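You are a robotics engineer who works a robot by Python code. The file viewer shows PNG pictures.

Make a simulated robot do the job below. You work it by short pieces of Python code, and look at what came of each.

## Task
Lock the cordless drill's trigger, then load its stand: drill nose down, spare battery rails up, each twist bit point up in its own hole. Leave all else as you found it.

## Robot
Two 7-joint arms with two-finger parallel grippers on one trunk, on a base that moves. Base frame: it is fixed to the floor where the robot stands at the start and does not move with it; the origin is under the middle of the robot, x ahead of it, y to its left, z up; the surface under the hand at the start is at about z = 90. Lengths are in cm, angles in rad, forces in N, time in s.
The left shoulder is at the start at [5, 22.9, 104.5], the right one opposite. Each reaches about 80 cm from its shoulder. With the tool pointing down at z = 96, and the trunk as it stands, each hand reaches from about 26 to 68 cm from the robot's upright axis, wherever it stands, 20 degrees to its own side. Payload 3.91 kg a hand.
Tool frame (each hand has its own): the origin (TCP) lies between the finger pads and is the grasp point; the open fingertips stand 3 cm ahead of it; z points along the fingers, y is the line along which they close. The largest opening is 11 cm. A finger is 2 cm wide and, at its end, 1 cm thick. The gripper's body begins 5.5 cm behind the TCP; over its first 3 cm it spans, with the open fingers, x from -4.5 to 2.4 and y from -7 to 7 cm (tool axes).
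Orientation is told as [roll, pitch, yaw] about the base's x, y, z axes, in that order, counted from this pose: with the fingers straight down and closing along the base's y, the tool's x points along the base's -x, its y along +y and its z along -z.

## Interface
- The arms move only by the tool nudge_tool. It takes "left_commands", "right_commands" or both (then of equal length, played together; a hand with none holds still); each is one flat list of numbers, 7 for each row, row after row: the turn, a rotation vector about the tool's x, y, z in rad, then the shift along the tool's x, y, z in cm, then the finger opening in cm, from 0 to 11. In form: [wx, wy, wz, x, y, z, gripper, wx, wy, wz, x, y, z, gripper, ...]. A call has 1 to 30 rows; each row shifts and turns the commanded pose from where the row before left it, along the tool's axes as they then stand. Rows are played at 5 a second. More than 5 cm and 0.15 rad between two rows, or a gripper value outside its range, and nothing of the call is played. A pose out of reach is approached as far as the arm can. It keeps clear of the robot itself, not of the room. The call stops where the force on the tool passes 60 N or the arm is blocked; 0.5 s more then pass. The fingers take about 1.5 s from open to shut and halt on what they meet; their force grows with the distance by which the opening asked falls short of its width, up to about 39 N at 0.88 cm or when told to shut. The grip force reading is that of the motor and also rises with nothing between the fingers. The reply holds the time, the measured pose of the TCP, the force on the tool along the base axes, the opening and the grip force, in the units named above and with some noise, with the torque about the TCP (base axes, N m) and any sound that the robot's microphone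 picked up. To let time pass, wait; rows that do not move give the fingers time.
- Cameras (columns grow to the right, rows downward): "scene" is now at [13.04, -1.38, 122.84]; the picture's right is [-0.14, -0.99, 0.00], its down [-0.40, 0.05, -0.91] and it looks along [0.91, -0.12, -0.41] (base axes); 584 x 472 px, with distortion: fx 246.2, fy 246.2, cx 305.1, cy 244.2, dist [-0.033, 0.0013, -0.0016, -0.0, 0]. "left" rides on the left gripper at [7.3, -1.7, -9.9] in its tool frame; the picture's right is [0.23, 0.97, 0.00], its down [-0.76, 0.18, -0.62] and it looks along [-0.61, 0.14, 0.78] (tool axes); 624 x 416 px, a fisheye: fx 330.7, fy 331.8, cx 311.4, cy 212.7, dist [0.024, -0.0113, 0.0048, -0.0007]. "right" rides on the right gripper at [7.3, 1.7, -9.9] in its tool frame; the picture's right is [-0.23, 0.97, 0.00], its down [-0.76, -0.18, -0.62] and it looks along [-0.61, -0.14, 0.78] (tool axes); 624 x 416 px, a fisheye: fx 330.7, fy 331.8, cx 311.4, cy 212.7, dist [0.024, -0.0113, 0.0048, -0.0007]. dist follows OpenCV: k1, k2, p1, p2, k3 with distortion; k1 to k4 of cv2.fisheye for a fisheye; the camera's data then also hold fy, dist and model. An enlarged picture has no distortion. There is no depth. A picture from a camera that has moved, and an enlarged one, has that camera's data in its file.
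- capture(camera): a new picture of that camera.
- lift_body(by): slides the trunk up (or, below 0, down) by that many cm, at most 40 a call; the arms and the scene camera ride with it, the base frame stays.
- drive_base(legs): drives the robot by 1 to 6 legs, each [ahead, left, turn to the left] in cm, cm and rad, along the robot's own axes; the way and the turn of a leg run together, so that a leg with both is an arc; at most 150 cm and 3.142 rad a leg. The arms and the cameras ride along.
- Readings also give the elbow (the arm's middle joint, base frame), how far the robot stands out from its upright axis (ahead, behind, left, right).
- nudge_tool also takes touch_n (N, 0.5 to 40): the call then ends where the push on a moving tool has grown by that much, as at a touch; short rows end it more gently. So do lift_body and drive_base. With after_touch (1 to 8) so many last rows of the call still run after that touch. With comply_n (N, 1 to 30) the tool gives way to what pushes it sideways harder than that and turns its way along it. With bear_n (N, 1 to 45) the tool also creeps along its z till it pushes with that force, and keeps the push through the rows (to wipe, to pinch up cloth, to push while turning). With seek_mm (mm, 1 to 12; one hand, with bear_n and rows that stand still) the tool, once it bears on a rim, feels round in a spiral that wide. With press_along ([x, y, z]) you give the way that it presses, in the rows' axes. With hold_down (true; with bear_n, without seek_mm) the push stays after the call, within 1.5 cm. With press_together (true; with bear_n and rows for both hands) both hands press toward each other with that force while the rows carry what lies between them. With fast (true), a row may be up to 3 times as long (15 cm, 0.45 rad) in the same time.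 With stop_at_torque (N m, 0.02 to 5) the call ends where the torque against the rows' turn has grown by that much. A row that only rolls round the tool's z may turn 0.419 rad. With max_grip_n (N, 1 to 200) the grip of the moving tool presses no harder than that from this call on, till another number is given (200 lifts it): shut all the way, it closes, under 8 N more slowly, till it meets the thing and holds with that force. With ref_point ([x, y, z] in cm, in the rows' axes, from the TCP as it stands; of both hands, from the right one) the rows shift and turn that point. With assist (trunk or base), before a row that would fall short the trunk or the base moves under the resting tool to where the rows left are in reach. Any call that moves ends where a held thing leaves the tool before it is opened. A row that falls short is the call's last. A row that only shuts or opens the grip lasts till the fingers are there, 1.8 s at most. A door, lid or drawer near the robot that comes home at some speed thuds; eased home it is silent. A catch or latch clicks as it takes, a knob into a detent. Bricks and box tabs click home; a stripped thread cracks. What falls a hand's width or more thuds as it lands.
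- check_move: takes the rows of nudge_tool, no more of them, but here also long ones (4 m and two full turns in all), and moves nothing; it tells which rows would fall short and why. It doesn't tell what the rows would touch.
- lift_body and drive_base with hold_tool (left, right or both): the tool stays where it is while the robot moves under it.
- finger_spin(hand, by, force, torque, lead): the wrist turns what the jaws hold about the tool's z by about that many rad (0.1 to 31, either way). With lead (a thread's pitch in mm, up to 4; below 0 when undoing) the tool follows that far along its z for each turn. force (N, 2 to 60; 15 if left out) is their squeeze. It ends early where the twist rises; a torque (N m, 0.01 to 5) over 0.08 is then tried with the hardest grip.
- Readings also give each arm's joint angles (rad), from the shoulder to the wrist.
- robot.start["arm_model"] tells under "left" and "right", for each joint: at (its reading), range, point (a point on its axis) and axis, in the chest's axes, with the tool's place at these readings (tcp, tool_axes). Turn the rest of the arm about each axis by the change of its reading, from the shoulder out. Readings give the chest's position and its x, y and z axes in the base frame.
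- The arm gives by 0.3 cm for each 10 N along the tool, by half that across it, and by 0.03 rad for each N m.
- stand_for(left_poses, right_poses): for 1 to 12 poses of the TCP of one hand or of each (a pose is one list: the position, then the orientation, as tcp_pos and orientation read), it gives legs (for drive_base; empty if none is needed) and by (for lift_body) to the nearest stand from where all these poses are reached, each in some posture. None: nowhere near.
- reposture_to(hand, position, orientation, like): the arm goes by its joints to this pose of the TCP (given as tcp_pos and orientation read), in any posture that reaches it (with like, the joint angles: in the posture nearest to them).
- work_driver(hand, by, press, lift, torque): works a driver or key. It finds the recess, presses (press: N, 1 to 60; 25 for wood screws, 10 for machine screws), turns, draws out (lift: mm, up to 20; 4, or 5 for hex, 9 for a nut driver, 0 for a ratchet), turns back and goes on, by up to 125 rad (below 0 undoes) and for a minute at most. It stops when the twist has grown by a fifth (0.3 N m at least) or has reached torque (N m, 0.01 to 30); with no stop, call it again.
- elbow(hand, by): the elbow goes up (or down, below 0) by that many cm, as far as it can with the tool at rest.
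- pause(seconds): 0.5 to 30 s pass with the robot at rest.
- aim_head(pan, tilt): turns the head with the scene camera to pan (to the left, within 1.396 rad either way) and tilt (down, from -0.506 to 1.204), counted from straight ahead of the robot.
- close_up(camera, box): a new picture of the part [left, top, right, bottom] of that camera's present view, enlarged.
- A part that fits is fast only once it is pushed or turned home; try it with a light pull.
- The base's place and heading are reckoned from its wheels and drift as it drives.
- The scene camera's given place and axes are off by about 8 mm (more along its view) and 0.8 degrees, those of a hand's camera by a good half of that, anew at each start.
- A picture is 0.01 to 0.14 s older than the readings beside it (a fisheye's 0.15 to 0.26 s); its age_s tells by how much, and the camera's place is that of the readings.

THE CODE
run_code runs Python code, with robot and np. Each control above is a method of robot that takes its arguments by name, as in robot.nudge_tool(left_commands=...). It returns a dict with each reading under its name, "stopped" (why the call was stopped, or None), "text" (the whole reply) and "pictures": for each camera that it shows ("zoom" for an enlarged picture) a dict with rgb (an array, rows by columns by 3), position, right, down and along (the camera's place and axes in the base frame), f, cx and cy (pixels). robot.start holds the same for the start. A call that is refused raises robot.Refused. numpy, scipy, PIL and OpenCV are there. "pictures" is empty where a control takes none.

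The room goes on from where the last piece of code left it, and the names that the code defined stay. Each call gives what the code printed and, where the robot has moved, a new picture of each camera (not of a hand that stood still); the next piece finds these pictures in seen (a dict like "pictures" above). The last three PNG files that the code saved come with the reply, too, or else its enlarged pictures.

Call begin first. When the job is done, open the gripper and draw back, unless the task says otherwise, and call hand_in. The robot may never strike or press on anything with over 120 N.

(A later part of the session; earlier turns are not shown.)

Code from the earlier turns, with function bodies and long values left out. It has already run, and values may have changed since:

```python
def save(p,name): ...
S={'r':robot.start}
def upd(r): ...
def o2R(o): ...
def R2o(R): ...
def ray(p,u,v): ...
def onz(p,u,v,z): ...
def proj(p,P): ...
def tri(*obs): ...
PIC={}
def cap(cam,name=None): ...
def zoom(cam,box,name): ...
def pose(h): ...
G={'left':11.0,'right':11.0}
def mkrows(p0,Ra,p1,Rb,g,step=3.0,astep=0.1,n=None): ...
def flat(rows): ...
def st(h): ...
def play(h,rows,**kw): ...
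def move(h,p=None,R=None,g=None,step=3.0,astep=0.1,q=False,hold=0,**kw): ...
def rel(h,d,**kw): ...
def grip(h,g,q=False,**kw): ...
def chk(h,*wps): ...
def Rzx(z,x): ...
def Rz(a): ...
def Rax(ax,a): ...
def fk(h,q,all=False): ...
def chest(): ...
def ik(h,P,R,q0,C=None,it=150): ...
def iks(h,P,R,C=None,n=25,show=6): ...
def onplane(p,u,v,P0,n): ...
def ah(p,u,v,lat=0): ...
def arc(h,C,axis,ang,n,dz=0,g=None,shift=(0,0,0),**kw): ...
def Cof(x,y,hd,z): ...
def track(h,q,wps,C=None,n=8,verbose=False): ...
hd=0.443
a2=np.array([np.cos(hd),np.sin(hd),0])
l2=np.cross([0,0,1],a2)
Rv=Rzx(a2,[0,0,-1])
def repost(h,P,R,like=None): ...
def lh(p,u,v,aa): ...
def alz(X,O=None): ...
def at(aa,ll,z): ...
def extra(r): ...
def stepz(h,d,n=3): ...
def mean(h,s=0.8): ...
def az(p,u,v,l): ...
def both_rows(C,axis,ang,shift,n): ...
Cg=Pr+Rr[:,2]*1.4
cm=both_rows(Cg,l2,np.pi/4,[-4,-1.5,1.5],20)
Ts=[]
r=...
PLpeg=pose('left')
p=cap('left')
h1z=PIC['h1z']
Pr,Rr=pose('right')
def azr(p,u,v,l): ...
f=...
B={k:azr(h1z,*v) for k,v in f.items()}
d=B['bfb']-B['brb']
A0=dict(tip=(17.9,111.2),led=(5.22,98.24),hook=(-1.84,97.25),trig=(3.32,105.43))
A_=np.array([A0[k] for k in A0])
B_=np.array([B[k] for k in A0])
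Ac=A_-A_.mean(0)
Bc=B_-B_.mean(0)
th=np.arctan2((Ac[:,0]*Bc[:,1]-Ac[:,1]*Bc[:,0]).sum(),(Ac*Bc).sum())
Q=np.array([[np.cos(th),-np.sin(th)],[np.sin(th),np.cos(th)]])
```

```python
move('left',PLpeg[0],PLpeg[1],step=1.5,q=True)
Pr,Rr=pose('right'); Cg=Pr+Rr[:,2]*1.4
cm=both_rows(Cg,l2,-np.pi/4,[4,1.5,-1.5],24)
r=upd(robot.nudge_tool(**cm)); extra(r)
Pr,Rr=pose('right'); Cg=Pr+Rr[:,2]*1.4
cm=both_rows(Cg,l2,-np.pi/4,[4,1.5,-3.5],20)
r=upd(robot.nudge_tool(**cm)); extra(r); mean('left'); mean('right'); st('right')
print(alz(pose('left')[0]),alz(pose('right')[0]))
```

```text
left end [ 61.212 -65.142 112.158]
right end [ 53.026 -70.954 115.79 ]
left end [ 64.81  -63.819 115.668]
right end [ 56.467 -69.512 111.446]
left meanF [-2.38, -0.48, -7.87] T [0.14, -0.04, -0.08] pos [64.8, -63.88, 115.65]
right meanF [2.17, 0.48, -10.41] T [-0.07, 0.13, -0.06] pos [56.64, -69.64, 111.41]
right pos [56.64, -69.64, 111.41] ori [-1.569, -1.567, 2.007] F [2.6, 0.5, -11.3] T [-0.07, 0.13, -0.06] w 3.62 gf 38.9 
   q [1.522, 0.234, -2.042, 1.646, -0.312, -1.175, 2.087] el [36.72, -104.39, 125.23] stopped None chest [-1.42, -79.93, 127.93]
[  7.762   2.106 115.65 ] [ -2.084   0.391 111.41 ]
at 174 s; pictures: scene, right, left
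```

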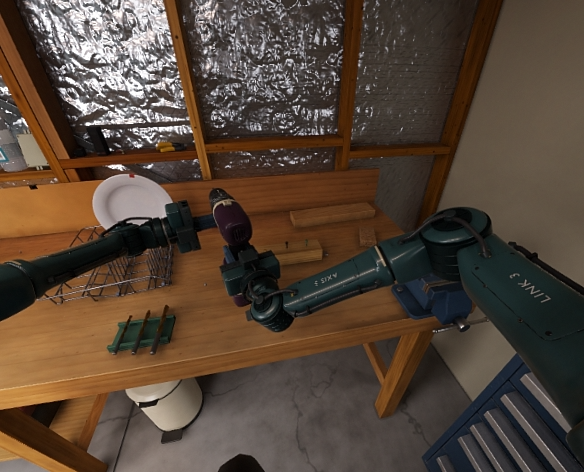

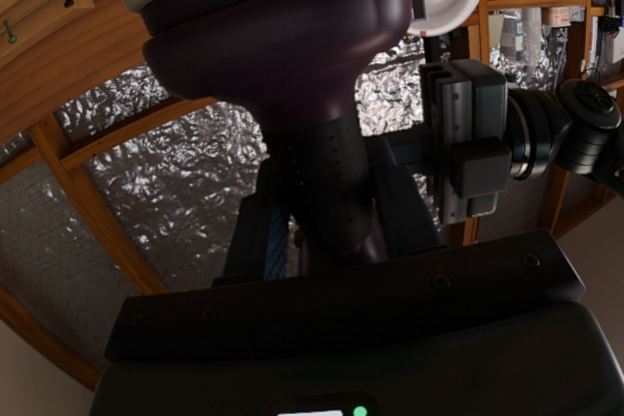

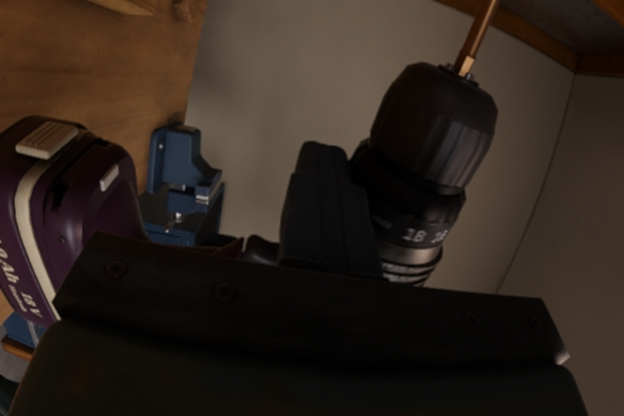

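```python
def nudge_w(h,d,n=1,**kw):
    R=pose(h)[1]; return play(h,[[0,0,0]+list(R.T@np.array(d,float)/n)+[G[h]]]*n,**kw)
def both_w(d,n=1,**kw):
    cm={}
    for h in('left','right'):
        R=pose(h)[1]; cm[h+'_commands']=flat([[0,0,0]+list(R.T@np.array(d,float)/n)+[G[h]]]*n)
    r=upd(robot.nudge_tool(**cm,**kw)); extra(r); return r
nudge_w('left',[0,0,-0.45],2)
r=upd(robot.lift_body(by=-6.5)); st('right')
for i in range(8):
    both_w([0,0,-0.3],2); r=upd(robot.pause(seconds=0.5))
    fl,fr=r['left_mean force'][2],r['right_mean force'][2]
    print(r['left_tcp_pos'][2],r['right_tcp_pos'][2],fl,fr)
    if fl+fr>-3: break
```

```text
right pos [56.54, -69.54, 104.87] ori [-0.386, -1.561, 0.825] F [-0.3, -0.2, -15.4] T [-0.19, 0.4, -0.01] w 3.62 gf 39.1 
   q [1.534, 0.236, -2.046, 1.653, -0.295, -1.169, 2.086] el [36.92, -104.23, 119.08] stopped None chest [-1.41, -79.97, 121.16]
108.39 104.41 -4.51 -14.54
107.99 104.16 -3.94 -14.38
107.86 103.9 -5.01 -13.63
107.69 103.58 -3.97 -14.35
107.42 103.4 -2.9 -7.84
107.11 103.39 0.2 -1.34
at 185 s; pictures: scene, right, left
```

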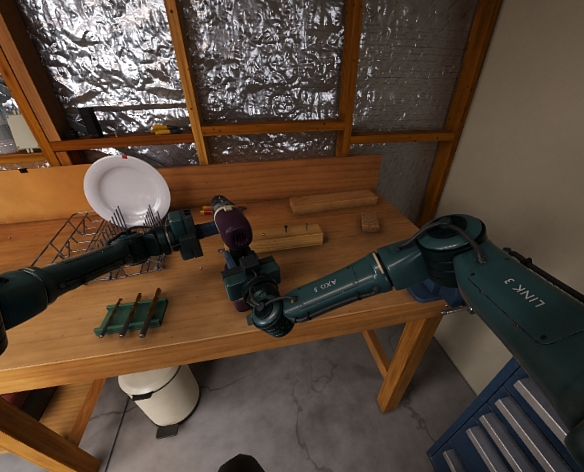

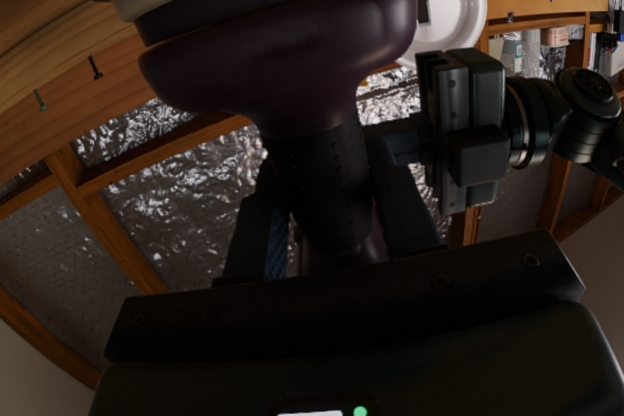

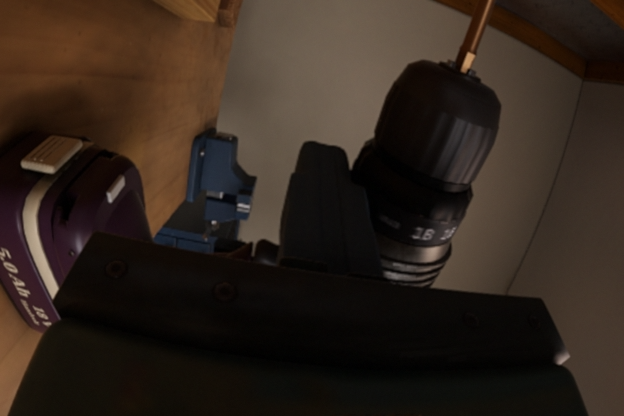

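```python
grip('right',5.5,q=True)
P,R=pose('right'); print(alz(P))
move('right',[P[0]-0.2*a2[0],P[1]-0.2*a2[1],101.9],Rv,step=0.5,touch_n=3)
grip('right',4.4,q=True); grip('right',0); mean('right')
nudge_w('left',[0,0,0.3]); mean('left')
PIC['flatR']=cap('right'); PIC['flatL']=cap('left'); rel0=pose('left')[0]-pose('right')[0]
both_w([0,0,2.0],6); mean('left');mean('right')
print(rel0, pose('left')[0]-pose('right')[0])
```

```text
[ -2.255   0.472 103.25 ]
right pos [56.15, -69.61, 101.55] ori [-0.566, -1.565, 1.006] F [0.2, 0.3, -0.6] T [0.0, 0.02, 0.02] w 5.56 gf 0.0 
   q [1.445, 0.222, -2.053, 1.595, -0.38, -1.173, 2.115] el [36.55, -103.68, 116.45] stopped None chest [-1.67, -79.94, 121.19]
right pos [56.15, -69.62, 101.55] ori [-0.577, -1.566, 1.02] F [-1.1, -0.4, -0.1] T [0.01, 0.03, 0.02] w 3.58 gf 39.1 
   q [1.445, 0.222, -2.053, 1.595, -0.38, -1.173, 2.115] el [36.55, -103.68, 116.45] stopped None chest [-1.67, -79.94, 121.19]
right meanF [0.01, -0.01, 0.07] T [0.01, 0.01, 0.01] pos [56.15, -69.62, 101.55]
left meanF [-0.22, 0.24, -3.52] T [0.08, 0.01, 0.04] pos [64.89, -63.87, 107.37]
left meanF [-2.56, -0.58, -6.43] T [0.14, -0.04, -0.03] pos [64.89, -63.91, 109.21]
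right meanF [2.75, 0.82, -12.05] T [-0.13, 0.33, -0.05] pos [56.27, -69.74, 103.42]
[8.74 5.75 5.82] [8.62 5.83 5.79]
at 195 s; pictures: scene, right, left
```

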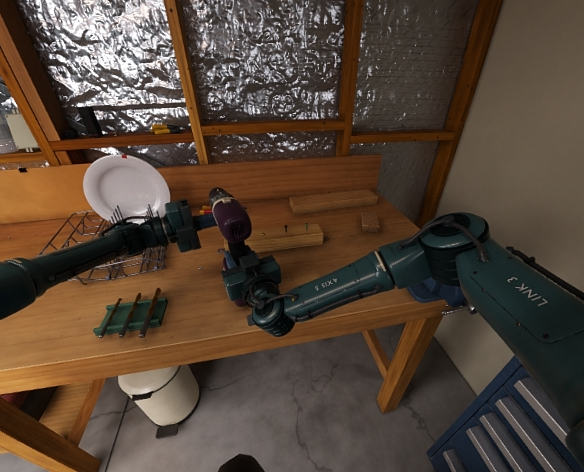

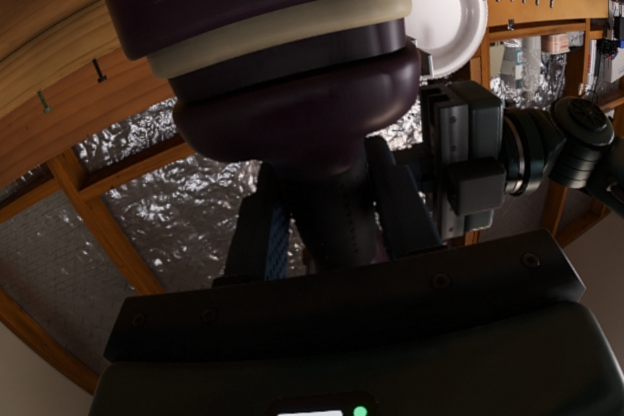

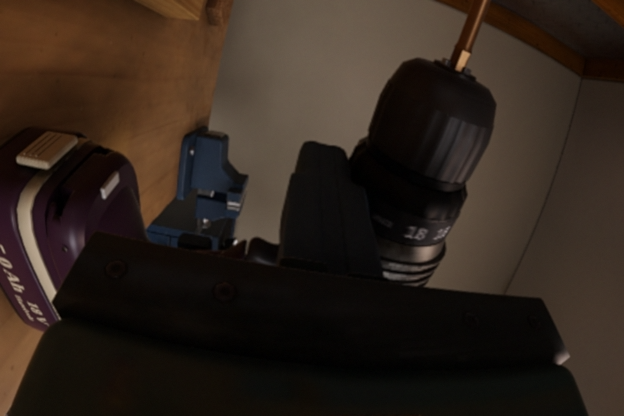

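```python
r=upd(robot.lift_body(by=6.5))
Pr,Rr=pose('right'); Cg=Pr+Rr[:,2]*1.3
cm=both_rows(Cg,l2,np.pi/4,[-4,-1.5,5],22)
print(robot.check_move(**cm)['text'])
r=upd(robot.nudge_tool(**cm)); extra(r); mean('left'); mean('right')
Pr,Rr=pose('right'); Cg=Pr+Rr[:,2]*1.3
cm=both_rows(Cg,l2,np.pi/4,[-4,-1.5,1.5],22)
r=upd(robot.nudge_tool(**cm)); extra(r); mean('left',1.5)
def meanT(h,n=5):
    Ts=[];Fs=[]
    for i in range(n): r=upd(robot.pause(seconds=0.5)); Ts.append(r[h+'_torque']); Fs.append(r[h+'_mean force'])
    return np.mean(Fs,0),np.mean(Ts,0)
F,T=meanT('right'); print(F,T,T@l2); st('right')
```

```text
left end [ 62.289 -64.762 112.515]
right end [ 52.748 -70.93  115.802]
every row is in reach
left meanF [-3.07, -1.22, -2.42] T [0.05, -0.04, -0.1] pos [62.1, -64.63, 112.73]
right meanF [3.69, 0.97, -16.25] T [-0.12, 0.18, -0.05] pos [52.48, -70.83, 115.82]
left end [ 53.954 -68.097 107.488]
right end [ 49.312 -71.935 117.698]
left meanF [0.02, 0.1, -0.06] T [-0.01, 0.0, 0.0] pos [53.91, -67.85, 107.62]
[ -0.166   0.052 -18.744] [-0.03   0.064 -0.004] 0.07068161960091562
right pos [49.25, -72.03, 117.9] ori [0.0, 0.009, 0.444] F [0.0, -1.0, -19.4] T [-0.04, 0.06, 0.01] w 3.57 gf 38.9 
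   q [1.88, 0.061, -1.754, 1.136, 1.923, -1.564, 0.71] el [35.4, -98.78, 137.09] stopped None chest [-1.41, -79.99, 127.58]
at 213 s; pictures: scene, right, left
```

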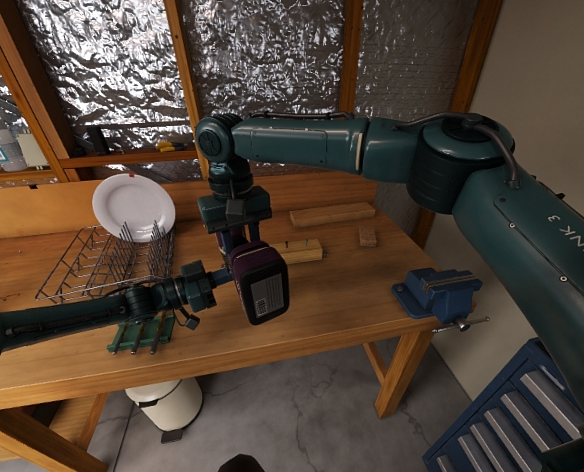

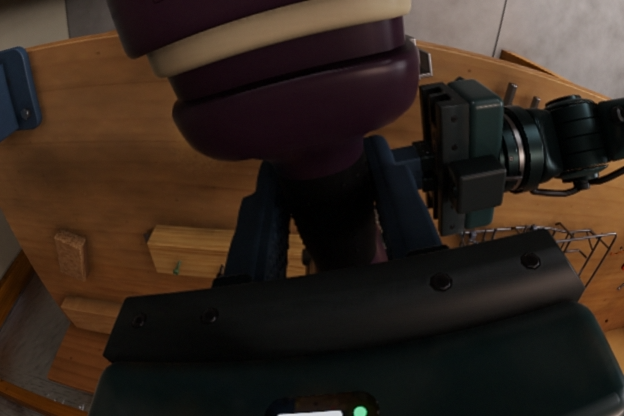

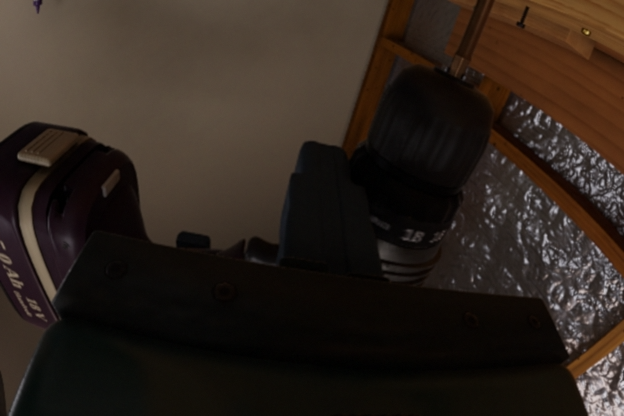

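```python
PIC['holdR']=cap('right')
PL,RL=pose('left')
move('left',PL-a2*0.6,RL,step=0.3,q=True)
move('left',PL-a2*0.6+l2*18+[0,0,0.0],RL,step=1.5,q=True)
rel('left',a2*2+[0,0,-1],q=True)
p=cap('left'); PIC['h2']=p
zoom('left',[90,0,450,200],'h2z')
F,T=meanT('right',3); print(F,T,T@l2)
```

```text
[  0.007   0.07  -18.677] [-0.01   0.06   0.017] 0.058494704514304906
at 219 s; pictures: scene, left, h2z.png
```

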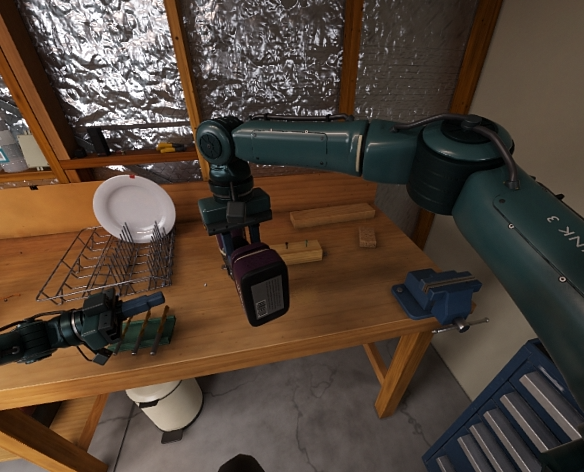

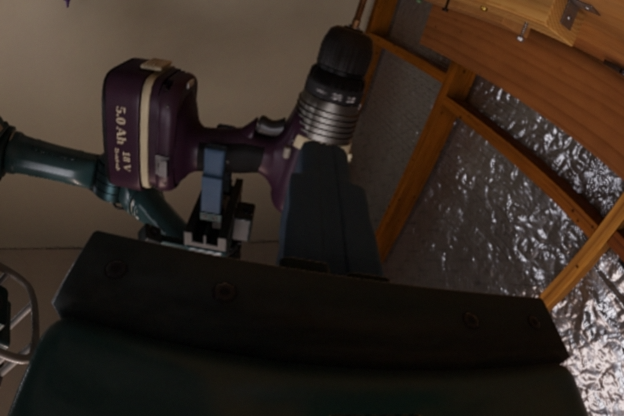

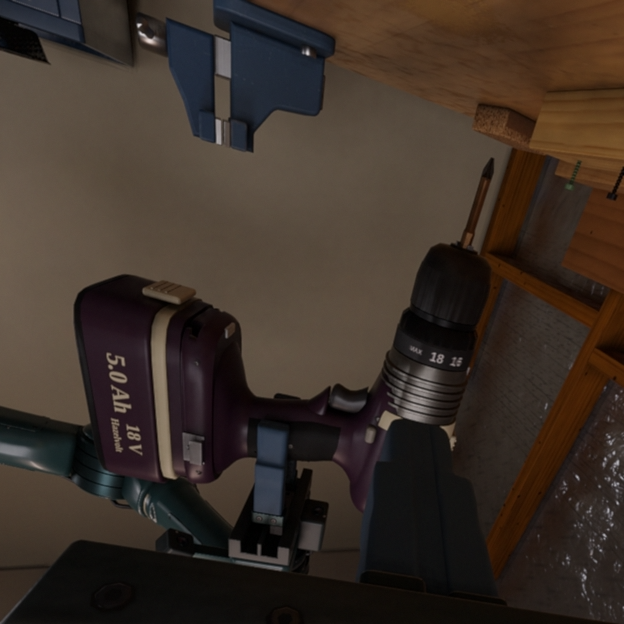

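```python
h2z=PIC['h2z']; Pr,Rr=pose('right')
f=dict(tip=(492,158,0),cend=(465,246,0),led=(230,329,0),hook=(193,447,3.8),bfb=(76,296,3.6),brb=(100,463,3.6),trig=(336,385,0),fing=(274,422,2.3),chL=(412,295,0),chR=(486,305,0),colL=(394,345,0),colR=(472,360,0),bfront=(125,275,0))
B={k:azr(h2z,*v) for k,v in f.items()}
for k in B: print(k,B[k])
d=B['tip']-B['cend']; print('bit angle',np.degrees(np.arctan2(-d[1],d[0])))
d=B['bfb']-B['brb']; print('base angle',np.degrees(np.arctan2(-d[1],d[0])))
A_=np.array([A0[k] for k in A0]);B_=np.array([B[k] for k in A0]);Ac=A_-A_.mean(0);Bc=B_-B_.mean(0)
th=np.arctan2((Ac[:,0]*Bc[:,1]-Ac[:,1]*Bc[:,0]).sum(),(Ac*Bc).sum()); print('tilt',np.degrees(th))
# final pose planning
sd=0.135; u=np.array([-np.sin(sd),np.cos(sd),0]); w=np.array([np.cos(sd),np.sin(sd),0])
Hole=np.array([52.6,9.9,100.4]); Rf=Rzx([0,0,-1],u)
for C in (Cof(4,15,0.13,128),Cof(2,25,0.13,128),Cof(4,5,0.13,128)):
    print(C[0]); 
    for zz in (123,112.5):
        q,e,pts=ik('right',Hole+u*9.5+[0,0,zz-100.4],Rf,[1.88,0.06,-1.75,1.13,1.92,-1.56,2.5],C); print(q,e,pts[3])
```

```text
tip [ 10.201 -20.302]
cend [ 10.108 -16.193]
led [-3.327 -8.179]
hook [-4.725 -1.039]
bfb [-10.417  -9.329]
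brb [-11.285   1.993]
trig [ 3.945 -6.01 ]
fing [ 0.263 -3.373]
chL [  7.742 -12.928]
chR [ 12.44  -13.462]
colL [ 7.331 -9.685]
colR [12.745 -9.951]
bfront [-9.489 -9.93 ]
bit angle 88.70220637838997
base angle 85.61708849892078
tilt -87.57952040446315
[  4.  15. 128.]
[ 1.99   0.235 -1.716  1.39   1.979 -1.604  2.698] 0.0006243791891556614 [ 40.445  -8.679 140.198]
[ 1.841  0.249 -1.824  1.491  1.85  -1.413  2.752] 1.2724863428997086e-05 [ 41.967  -8.956 135.661]
[  2.  25. 128.]
[ 2.009  0.509 -1.748  1.536  1.949 -1.627  2.57 ] 0.00044259762675265003 [ 36.977  -7.013 139.571]
[ 1.86   0.53  -1.854  1.635  1.813 -1.425  2.618] 5.951289341248458e-06 [ 38.242  -7.481 135.372]
[  4.   5. 128.]
[ 1.956 -0.104 -1.703  1.005  1.985 -1.635  2.662] 0.0008117200194746237 [ 39.491  -8.219 139.258]
[ 1.799 -0.078 -1.802  1.127  1.884 -1.45   2.725] 0.0008505267426670483 [ 41.17   -8.854 134.498]
at 219 s; pictures: none, as the robot has not moved
```

```python
PL,RL=pose('left')
move('left',PL+[-4,6,16],RL,q=True); st('left')
Rdn=Rzx([0,0,-1],[-np.cos(0.12),-np.sin(0.12),0])
PLh=np.array([36,-42,128.])
for R_ in (Rdn,Rzx([0,0,-1],[np.cos(0.12),np.sin(0.12),0])):
    r=chk('left',(PLh,R_))
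iks('left',PLh,Rdn,n=30)
Pr,Rr=pose('right')
Rr2=Rax(l2,0.035)@Rr; Rr3=Rz(1.706-(hd+np.pi))@Rr2
P1=np.array([47,-78,124.])
chk('right',(P1,Rr2),(P1,Rr3))
```

```text
left pos [43.71, -45.06, 122.43] ori [-2.584, -1.561, 1.46] F [-0.7, 0.7, -0.7] T [-0.02, -0.03, 0.0] w 0.01 gf 30.1 
   q [1.861, 1.344, -2.094, 1.611, 0.223, 1.014, 1.281] el [6.25, -26.18, 129.43] stopped None chest [-1.32, -79.89, 128.02]
left hand would fall short: row 1 (row 1: joint 3, 7 at its end (1 is at the shoulder); short by 4.9 cm and 0.942 rad; another posture of the arm reaches the last pose; with assist the robot looks for a place from which the rows are in reach)
every row is in reach
  m 0.33 [-0.39  2.24  0.61  1.74 -0.95  1.57 -2.63] el [  8. -32. 146.] wr [ 36. -42. 147.]
  m 0.14 [ 2.24  1.09 -1.81  1.74  1.93 -1.87  0.67] el [ 11. -29. 138.] wr [ 36. -42. 147.]
  m 0.12 [ 2.19  1.1  -1.75  1.74  1.92 -1.89  0.68] el [ 11. -29. 137.] wr [ 36. -42. 147.]
  m 0.11 [-0.25  2.45  0.29  1.74  2.41 -1.38  0.35] el [  7. -37. 151.] wr [ 36. -42. 147.]
  m 0.04 [ 2.66 -0.36  2.39  1.74 -2.54 -1.3  -0.79] el [ 17. -64. 153.] wr [ 36. -42. 147.]
  m 0.04 [ 2.65 -0.37  2.38  1.74 -2.53 -1.31 -0.8 ] el [ 17. -65. 153.] wr [ 36. -42. 147.]
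every row is in reach
at 221 s; pictures: scene, left
```

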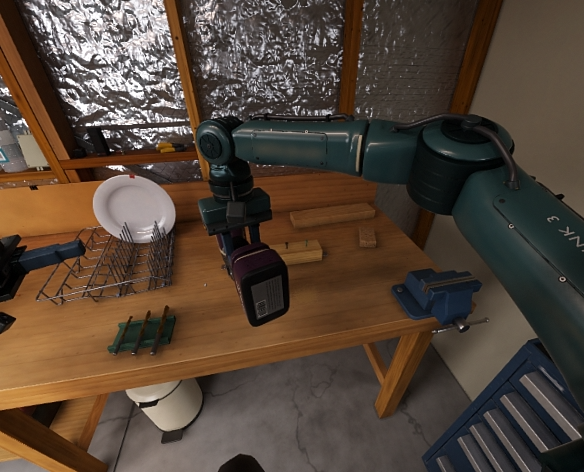

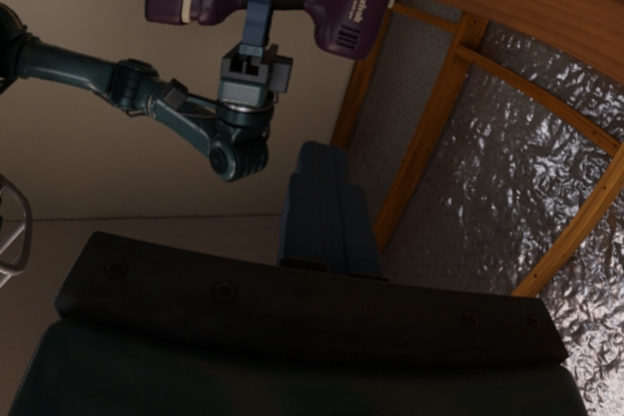

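```python
Rdf=Rzx([0,0,-1],[np.cos(0.12),np.sin(0.12),0])
move('left',[40,-42,126],Rdf,g=11)
move('right',P1,Rr2,step=0.7,q=True)
move('right',P1,Rr3,astep=0.05)
print(S['r']['stands out'])
```

```text
left pos [39.98, -42.05, 126.12] ori [-0.003, -0.002, -3.02] F [-0.6, -0.2, -0.1] T [0.02, -0.01, -0.01] w 11.01 gf 0.1 
   q [2.358, 0.96, -2.105, 1.618, -1.145, 1.695, 0.574] el [12.14, -30.69, 140.78] stopped None chest [-1.46, -79.93, 127.64]
right pos [47.14, -78.1, 124.06] ori [-0.001, 0.039, -1.428] F [-0.3, -0.7, -18.0] T [0.08, -0.03, -0.01] w 3.57 gf 38.7 
   q [2.162, 0.246, -1.946, 1.377, 2.197, -1.468, 2.536] el [32.5, -104.91, 144.15] stopped None chest [-1.39, -79.98, 127.56]
[55.5, 29.5, 54.3, 35.7]
at 238 s; pictures: scene, right, left
```

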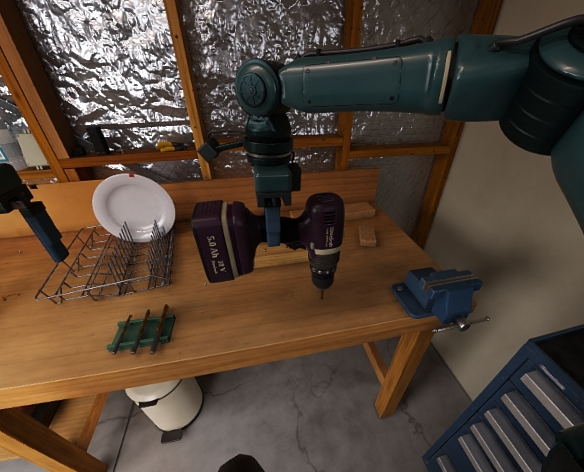

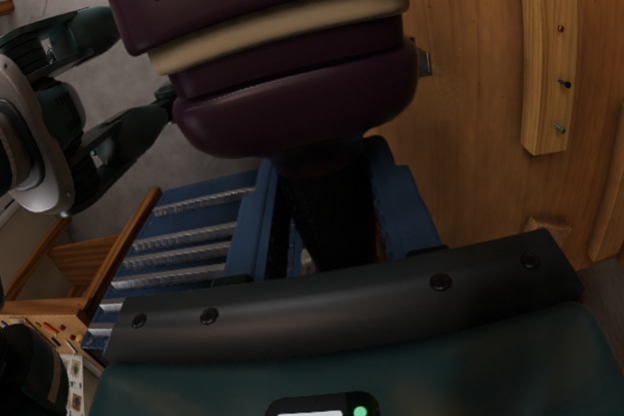

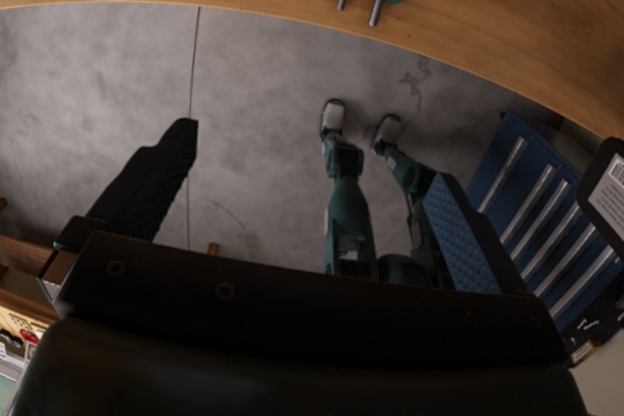

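```python
r=upd(robot.drive_base(legs=[[0,94,0]])); extra(r); print(r['robot x, y, heading']); st('right')
upd(robot.aim_head(pan=0.0,tilt=0.72))
```

```text
[-10.41, 13.44, 0.087]
right pos [37.95, 14.22, 124.04] ori [-0.005, 0.041, -1.462] F [-0.6, -0.7, -18.3] T [0.08, 0.01, 0.02] w 3.57 gf 38.9 
   q [2.162, 0.246, -1.946, 1.375, 2.199, -1.468, 2.545] el [22.38, -12.33, 144.07] stopped None chest [-10.44, 13.4, 127.51]
at 248 s; pictures: scene, right, left
```

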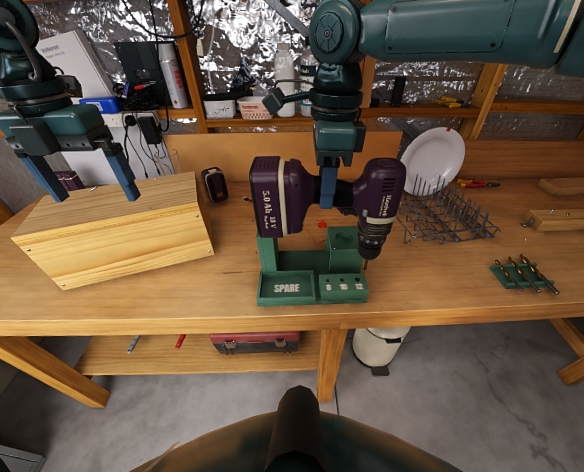

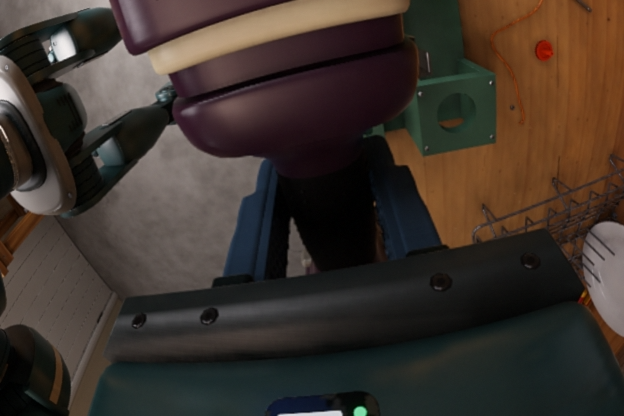

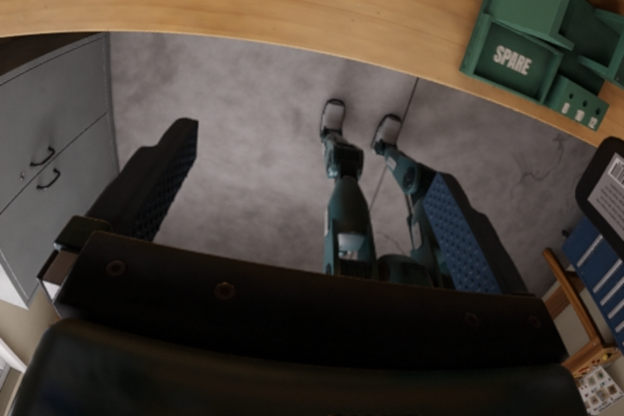

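```python
r=upd(robot.drive_base(legs=[[12.5,2,0.02]],hold_tool='right')); extra(r); print(r['robot x, y, heading']); st('right'); st('left')
p=cap('right'); PIC['k1']=p; c=proj(p,Hole); print(c)
zoom('right',[390,30,520,160],'k1z')
upd(robot.aim_head(pan=0.0,tilt=0.85))
p=cap('scene'); PIC['k1s']=p; c=proj(p,[46,18,97]); print(c)
zoom('scene',[c[0]-90,c[1]-75,c[0]+90,c[1]+70],'k1sz')
```

```text
[1.79, 16.65, 0.105]
right pos [38.05, 14.26, 124.0] ori [-0.003, 0.039, -1.46] F [-0.1, -0.1, -18.7] T [0.05, -0.01, 0.0] w 3.57 gf 38.9 
   q [2.334, 0.471, -1.904, 1.934, 2.232, -1.37, 2.857] el [31.28, -15.63, 146.93] stopped None chest [1.93, 16.68, 127.63]
left pos [43.41, 54.35, 126.2] ori [-0.001, -0.001, -3.024] F [0.2, 0.6, -0.6] T [-0.04, 0.02, 0.0] w 11.01 gf 0.0 
   q [2.375, 0.953, -2.124, 1.611, -1.131, 1.691, 0.569] el [16.02, 65.82, 140.84] stopped None chest [1.93, 16.68, 127.63]
[451.257 100.266]
[320.489 267.172]
at 253 s; pictures: scene, left, k1z.png, k1sz.png
```

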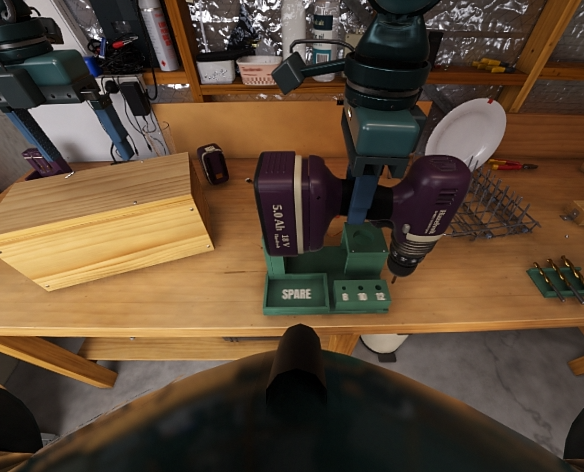

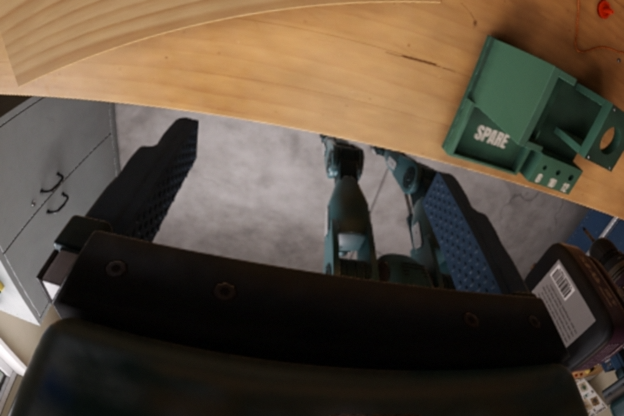

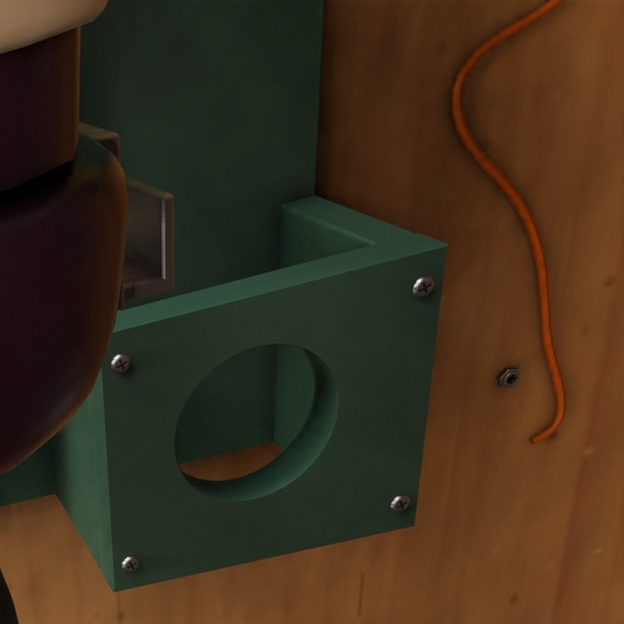

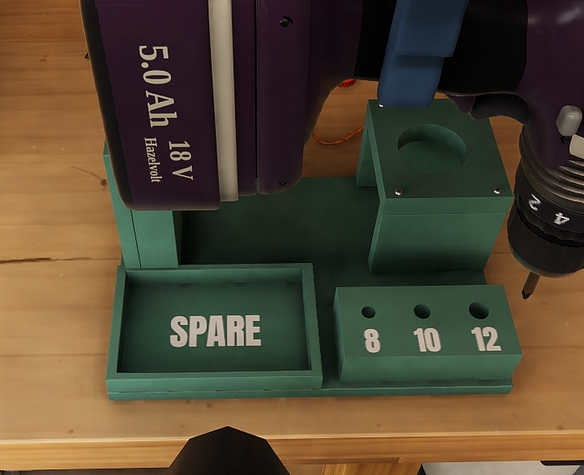

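```python
k1z,k1sz=PIC['k1z'],PIC['k1sz']
sc={'FL':((121,363),(398,191)),'FR':((130,564),(498,191)),'BL':((424,287),(380,105))}
for k,(A_,B_) in sc.items(): print(k,tri((k1z,*A_),(k1sz,*B_)))
for zz in (100.0,100.4):
    pts=np.array([onz(k1z,*uv,zz+0.1) for uv in [(121,363),(130,564),(400,503),(424,287)]]); print(pts,pts.mean(0))
    d=(pts[0]-pts[1]+pts[3]-pts[2]); d2_=(pts[3]-pts[0]+pts[2]-pts[1]); print(np.arctan2(d[1],d[0])-np.pi/2,np.arctan2(d2_[1],d2_[0]),np.linalg.norm(d)/2,np.linalg.norm(d2_)/2)
def circ(pts):
    A=np.c_[2*pts[:,0],2*pts[:,1],np.ones(len(pts))]; s=np.linalg.lstsq(A,(pts[:,:2]**2).sum(1),rcond=None)[0]; return s[:2],np.sqrt(s[2]+s[0]**2+s[1]**2)
print(circ(np.array([onz(k1z,*uv,100.4) for uv in [(175,450),(200,384),(280,343),(325,362),(338,405),(310,466),(230,501),(188,485)]])))
A_,B_=onz(k1sz,107,399,90),onz(k1sz,512,393,90); d=A_-B_; print(A_,B_,np.arctan2(d[1],d[0])-np.pi/2)
print('tip',tri((k1sz,525,299),(seen['left'],0,0)) if False else '')
Pr,Rr=pose('right'); X=onplane(k1sz,525,299,Pr,Rr[:,1]); print(X,Rr.T@(X-Pr))
```

```text
FL (array([ 48.979,  10.977, 100.217]), [0.14, 0.14])
FR (array([49.975,  4.12 , 99.896]), [0.08, 0.08])
BL (array([ 57.356,  12.135, 100.244]), [0.16, 0.16])
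[[ 49.059  10.799 100.1  ]
 [ 49.943   4.137 100.1  ]
 [ 58.374   5.314 100.1  ]
 [ 57.504  11.937 100.1  ]] [ 53.72    8.047 100.1  ]
0.13123344167960838 0.13631837839879216 6.700254830572237 8.517281523064742
[[ 48.942  10.921 100.5  ]
 [ 49.814   4.338 100.5  ]
 [ 58.147   5.501 100.5  ]
 [ 57.287  12.046 100.5  ]] [ 53.548   8.201 100.5  ]
0.13123344167960815 0.13631837839879218 6.621405112060059 8.417048730795667
(array([53.23 ,  8.507]), np.float64(2.4167635224449953))
[36.495 29.969 90.   ] [39.97   1.902 90.   ] 0.12316643094398438
tip 
[ 39.074   4.586 103.188] [-10.521  -0.     20.418]
at 253 s; pictures: none, as the robot has not moved
```

```python
sd=0.133; u=np.array([-np.sin(sd),np.cos(sd),0]); w=np.array([np.cos(sd),np.sin(sd),0]); Hole=np.array([53.35,8.35,100.3])
zv=np.array([np.cos(-0.9),np.sin(-0.9),-0.15]); Rview=Rzx(zv,[0,0,1]); Pview=np.array([35,35,108.])
r=chk('left',(Pview+[3,6,12],Rview),(Pview,Rview))
if 'short' not in r['text']:
    move('left',Pview+[3,6,12],Rview,q=True); move('left',Pview,Rview)
Pr,Rr=pose('right'); tipT=np.array([-10.25,0,20.4])
hdg=np.arctan2(Rr[1,0],Rr[0,0]); Rins=Rz(sd+np.pi/2-hdg)@Rr
Pins=Hole+[0,0,2.5]-Rins@tipT; print(Pins)
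r=chk('right',(Pins+[0,0,1],Rins),(Pins-[0,0,11.5],Rins))
```

```text
left hand would fall short: row 2 (row 2: joint 7 at its end (1 is at the shoulder); short by 4.1 cm and 0.0 rad; another posture of the arm reaches the last pose; with assist the robot looks for a place from which the rows are in reach)
[ 52.158  17.721 123.584]
every row is in reach
at 253 s; pictures: scene
```

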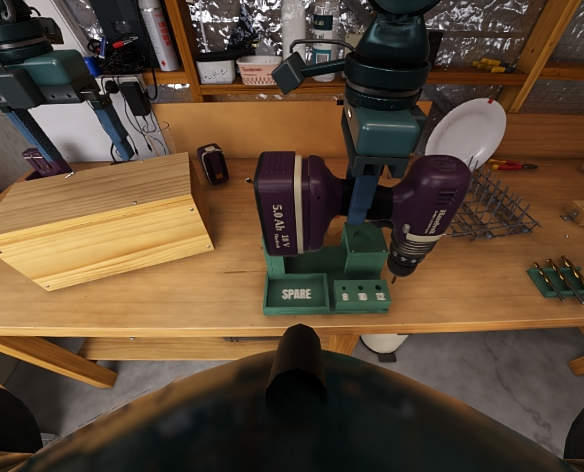

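```python
move('right',Pins+[0,0,1],Rins,step=0.8,astep=0.03)
zv=np.array([np.cos(-0.6),np.sin(-0.6),-0.1]); Rview=Rzx(zv,[np.sin(0.6),np.cos(0.6),0]); Pview=np.array([33,28,107.])
r=chk('left',(Pview+[3,12,12],Rview),(Pview,Rview))
if 'short' not in r['text']:
    move('left',Pview+[3,12,12],Rview,q=True); move('left',Pview,Rview,touch_n=5)
```

```text
right pos [52.47, 17.79, 124.53] ori [-0.001, 0.041, -1.442] F [0.1, -0.2, -19.3] T [0.04, -0.03, 0.01] w 3.57 gf 38.7 
   q [2.129, 0.237, -1.922, 1.283, 2.169, -1.518, 2.489] el [35.88, -8.23, 143.27] stopped None chest [1.97, 16.85, 127.51]
left hand would fall short: row 1, 2 (row 1: joint 4 at its end (1 is at the shoulder); short by 2.3 cm and 0.209 rad; the last pose is in reach with the trunk moved by -40.0 cm; with assist the robot looks for a place from which the rows are in reach)
at 258 s; pictures: scene, right
```

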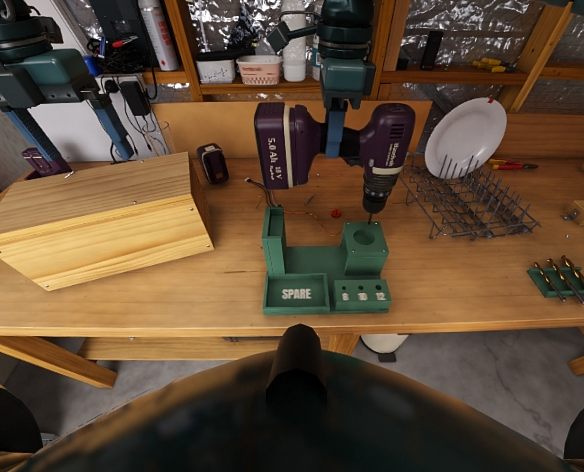

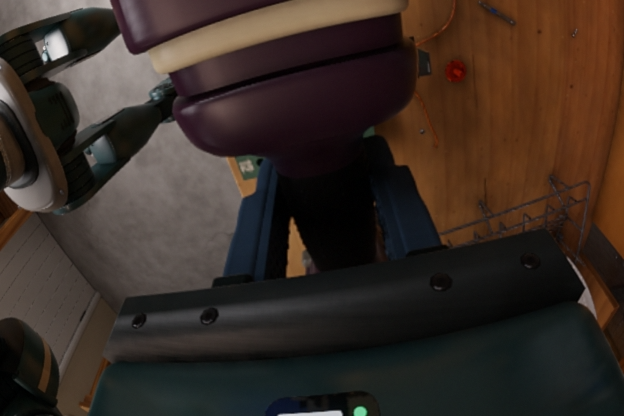

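```python
s=seen['scene']; print('box',onz(s,65,290,90),onz(s,214,250,90))
b0=onz(s,214,250,90); print('box top',onplane(s,194,179,b0,[1,0.3,0]) )
zv=np.array([np.cos(-1.15),np.sin(-1.15),-0.25]); Rview=Rzx(zv,[np.sin(1.15),np.cos(1.15),0]); Pview=np.array([39,36,112.])
r=chk('left',(Pview+[0,8,10],Rview),(Pview,Rview))
if 'short' not in r['text']:
    move('left',Pview+[0,8,10],Rview,g=0,q=True); move('left',Pview,Rview,touch_n=5)
    p=cap('left'); c=proj(p,Hole+[0,0,4]); print(c); zoom('left',[c[0]-70,c[1]-60,c[0]+70,c[1]+60],'m1l')
p=cap('scene'); c=proj(p,Hole+[0,0,3]); zoom('scene',[c[0]-48,c[1]-45,c[0]+48,c[1]+35],'m1s')
```

```text
box [37.012 80.16  90.   ] [53.664 47.477 90.   ]
box top [ 54.243  45.549 112.505]
every row is in reach
left pos [38.82, 36.04, 111.99] ori [1.325, 0.002, -2.724] F [0.1, 0.3, 1.1] T [0.0, 0.01, 0.01] w 0.01 gf 28.2 
   q [1.641, 1.361, -2.047, 2.183, -0.052, 0.393, -0.298] el [9.33, 70.53, 127.18] stopped None chest [1.95, 16.84, 127.51]
[316.105  32.388]
Traceback (most recent call last):
  File "code56", line 8, in <module>
    p=cap('left'); c=proj(p,Hole+[0,0,4]); print(c); zoom('left',[c[0]-70,c[1]-60,c[0]+70,c[1]+60],'m1l')
                                                     ~~~~^^^^^^^^^^^^^^^^^^^^^^^^^^^^^^^^^^^^^^^^^^^^^^^^
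  File "code2", line 51, in zoom
    p=robot.close_up(camera=cam,box=[int(b) for b in box])['pictures']['zoom']; PIC[name]=p; save(p,name+'.png'); return p
      ~~~~~~~~~~~~~~^^^^^^^^^^^^^^^^^^^^^^^^^^^^^^^^^^^^^^
Refused: -27 is not a number from 0 to 416
at 267 s; pictures: scene, left
```

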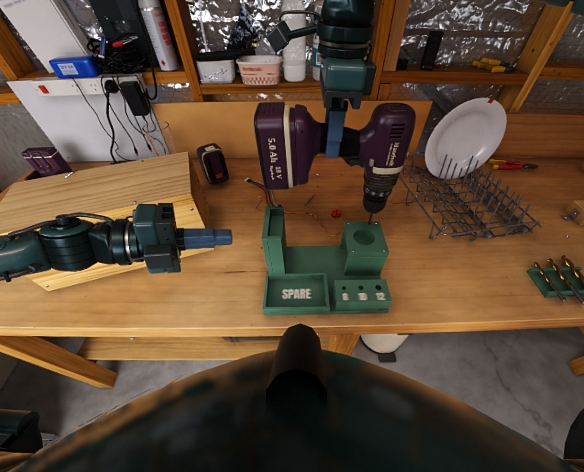

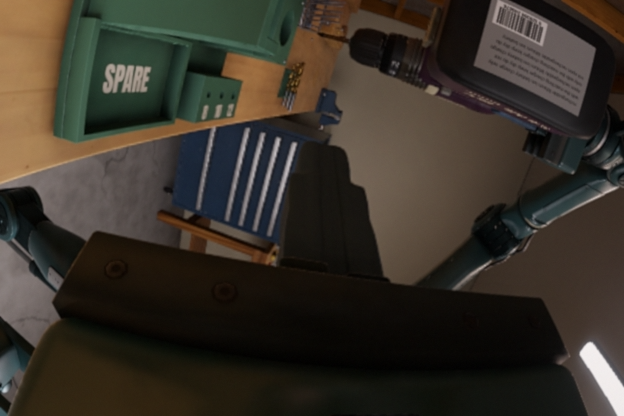

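```python
SZ={'scene':(584,472),'left':(624,416),'right':(624,416)}
def zoom(cam,box,name):
    W,H=SZ[cam]; b=[int(np.clip(box[0],0,W-10)),int(np.clip(box[1],0,H-10)),int(np.clip(box[2],10,W)),int(np.clip(box[3],10,H))]
    p=robot.close_up(camera=cam,box=b)['pictures']['zoom']; PIC[name]=p; save(p,name+'.png'); return p
def zat(cam,P,r,name):
    c=proj(cap(cam),P); return zoom(cam,[c[0]-r,c[1]-r*0.85,c[0]+r,c[1]+r*0.85],name)
zoom('left',[250,0,400,100],'m1l')
zat('scene',Hole+[0,0,3],48,'m1s')
zoom('scene',[0,120,100,200],'far')
```

```text
at 267 s; pictures: m1l.png, m1s.png, far.png
```

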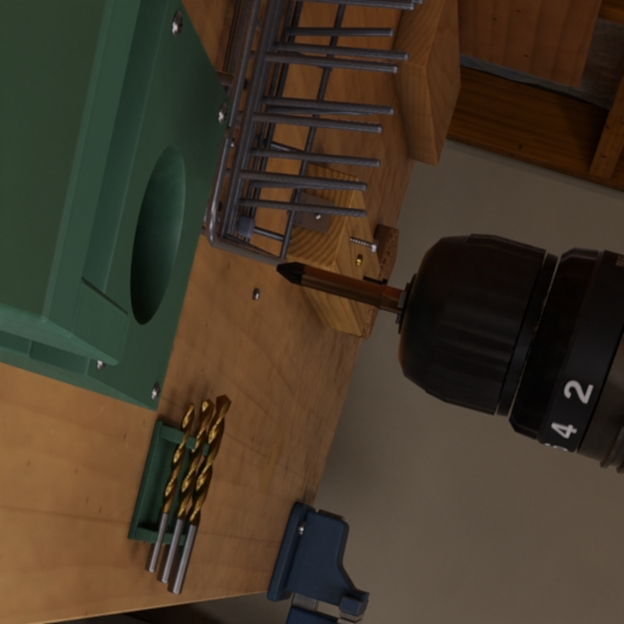

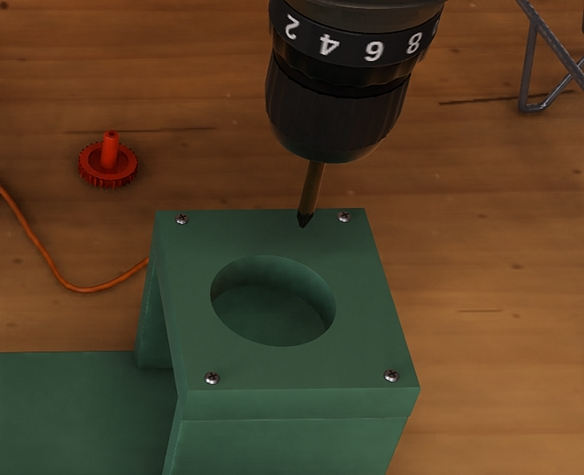

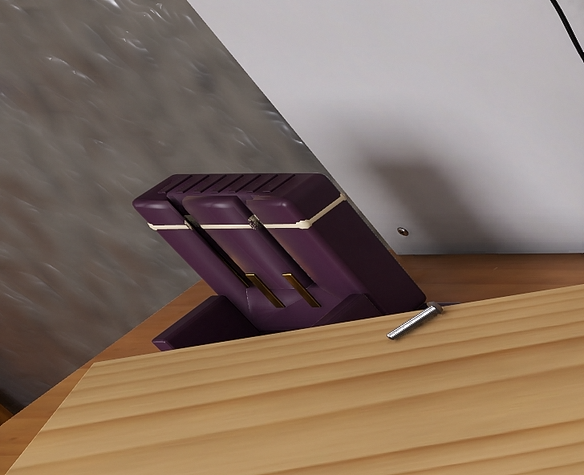

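```python
m1l,m1s=PIC['m1l'],PIC['m1s']
T,e1=tri((m1l,276,268),(m1s,303,228)); H,e2=tri((m1l,158,235),(m1s,273,300)); print(T,e1,H,e2); d=T-H; print('w,u,z',d@w,d@u,d[2])
for k,(A_,B_) in dict(FL=((101,364),(212,378)),FR=((156,390),(391,376)),BR=((222,117),(344,216)),BL=((177,23),(182,218))).items(): print(k,tri((m1l,*A_),(m1s,*B_)))
C1=tri((m1l,404,300),(m1s,319,150));print(C1)
# drill axis direction from the two pictures
def linedir(p,A_,B_): return np.cross(ray(p,*A_)[1],ray(p,*B_)[1])
n1=linedir(m1l,(276,268),(590,352)); n2=linedir(m1s,(303,228),(353,10)); ax=np.cross(n1,n2); ax/=np.linalg.norm(ax)*np.sign(ax[2]); print('axis',ax@w,ax@u)
Pr,Rr=pose('right'); print('tip in tool',Rr.T@(T-Pr))
```

```text
[ 53.146   8.207 104.37 ] [0.12, 0.12] [ 52.927   8.649 100.608] [0.12, 0.12]
w,u,z 0.15796739422572456 -0.46728469593267996 3.761784690361779
FL (array([ 48.445,  11.145, 100.751]), [0.05, 0.05])
FR (array([ 49.402,   4.476, 100.691]), [0.12, 0.12])
BR (array([ 57.789,   5.549, 100.754]), [0.05, 0.05])
BL (array([ 57.069,  12.179, 100.701]), [0.09, 0.09])
(array([ 53.152,   8.44 , 108.403]), [0.29, 0.29])
axis 0.02762975893279165 0.02134124804575785
tip in tool [-10.396  -0.538  19.79 ]
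at 267 s; pictures: none, as the robot has not moved
```

```python
Pr,Rr=pose('right'); Cc=T+[0,0,6.5]
Q=Rax(u,-0.018)@Rax(w,0.012)
print(Q@np.array(ax),)
Pn=Cc+Q@(Pr-Cc)-0.3*w+0.35*u
move('right',Pn+[0,0,-6.5],Q@Rr,step=0.6,touch_n=4)
move('left',pose('left')[0]+[2,0,0],Rz(0.2)@pose('left')[1],q=True)
zat('left',Hole+[0,0,5],100,'m2l')
zat('scene',Hole+u*10+[0,0,6],100,'m2s')
```

```text
[0.008 0.011 1.   ]
right pos [51.73, 17.79, 118.14] ori [0.013, 0.046, -1.437] F [-0.1, 0.3, -19.1] T [0.06, 0.03, 0.02] w 3.57 gf 39.3 
   q [2.056, 0.272, -1.974, 1.428, 2.089, -1.36, 2.56] el [37.14, -8.95, 141.06] stopped None chest [1.97, 16.75, 127.75]
at 271 s; pictures: scene, right, left, m2l.png, m2s.png
```

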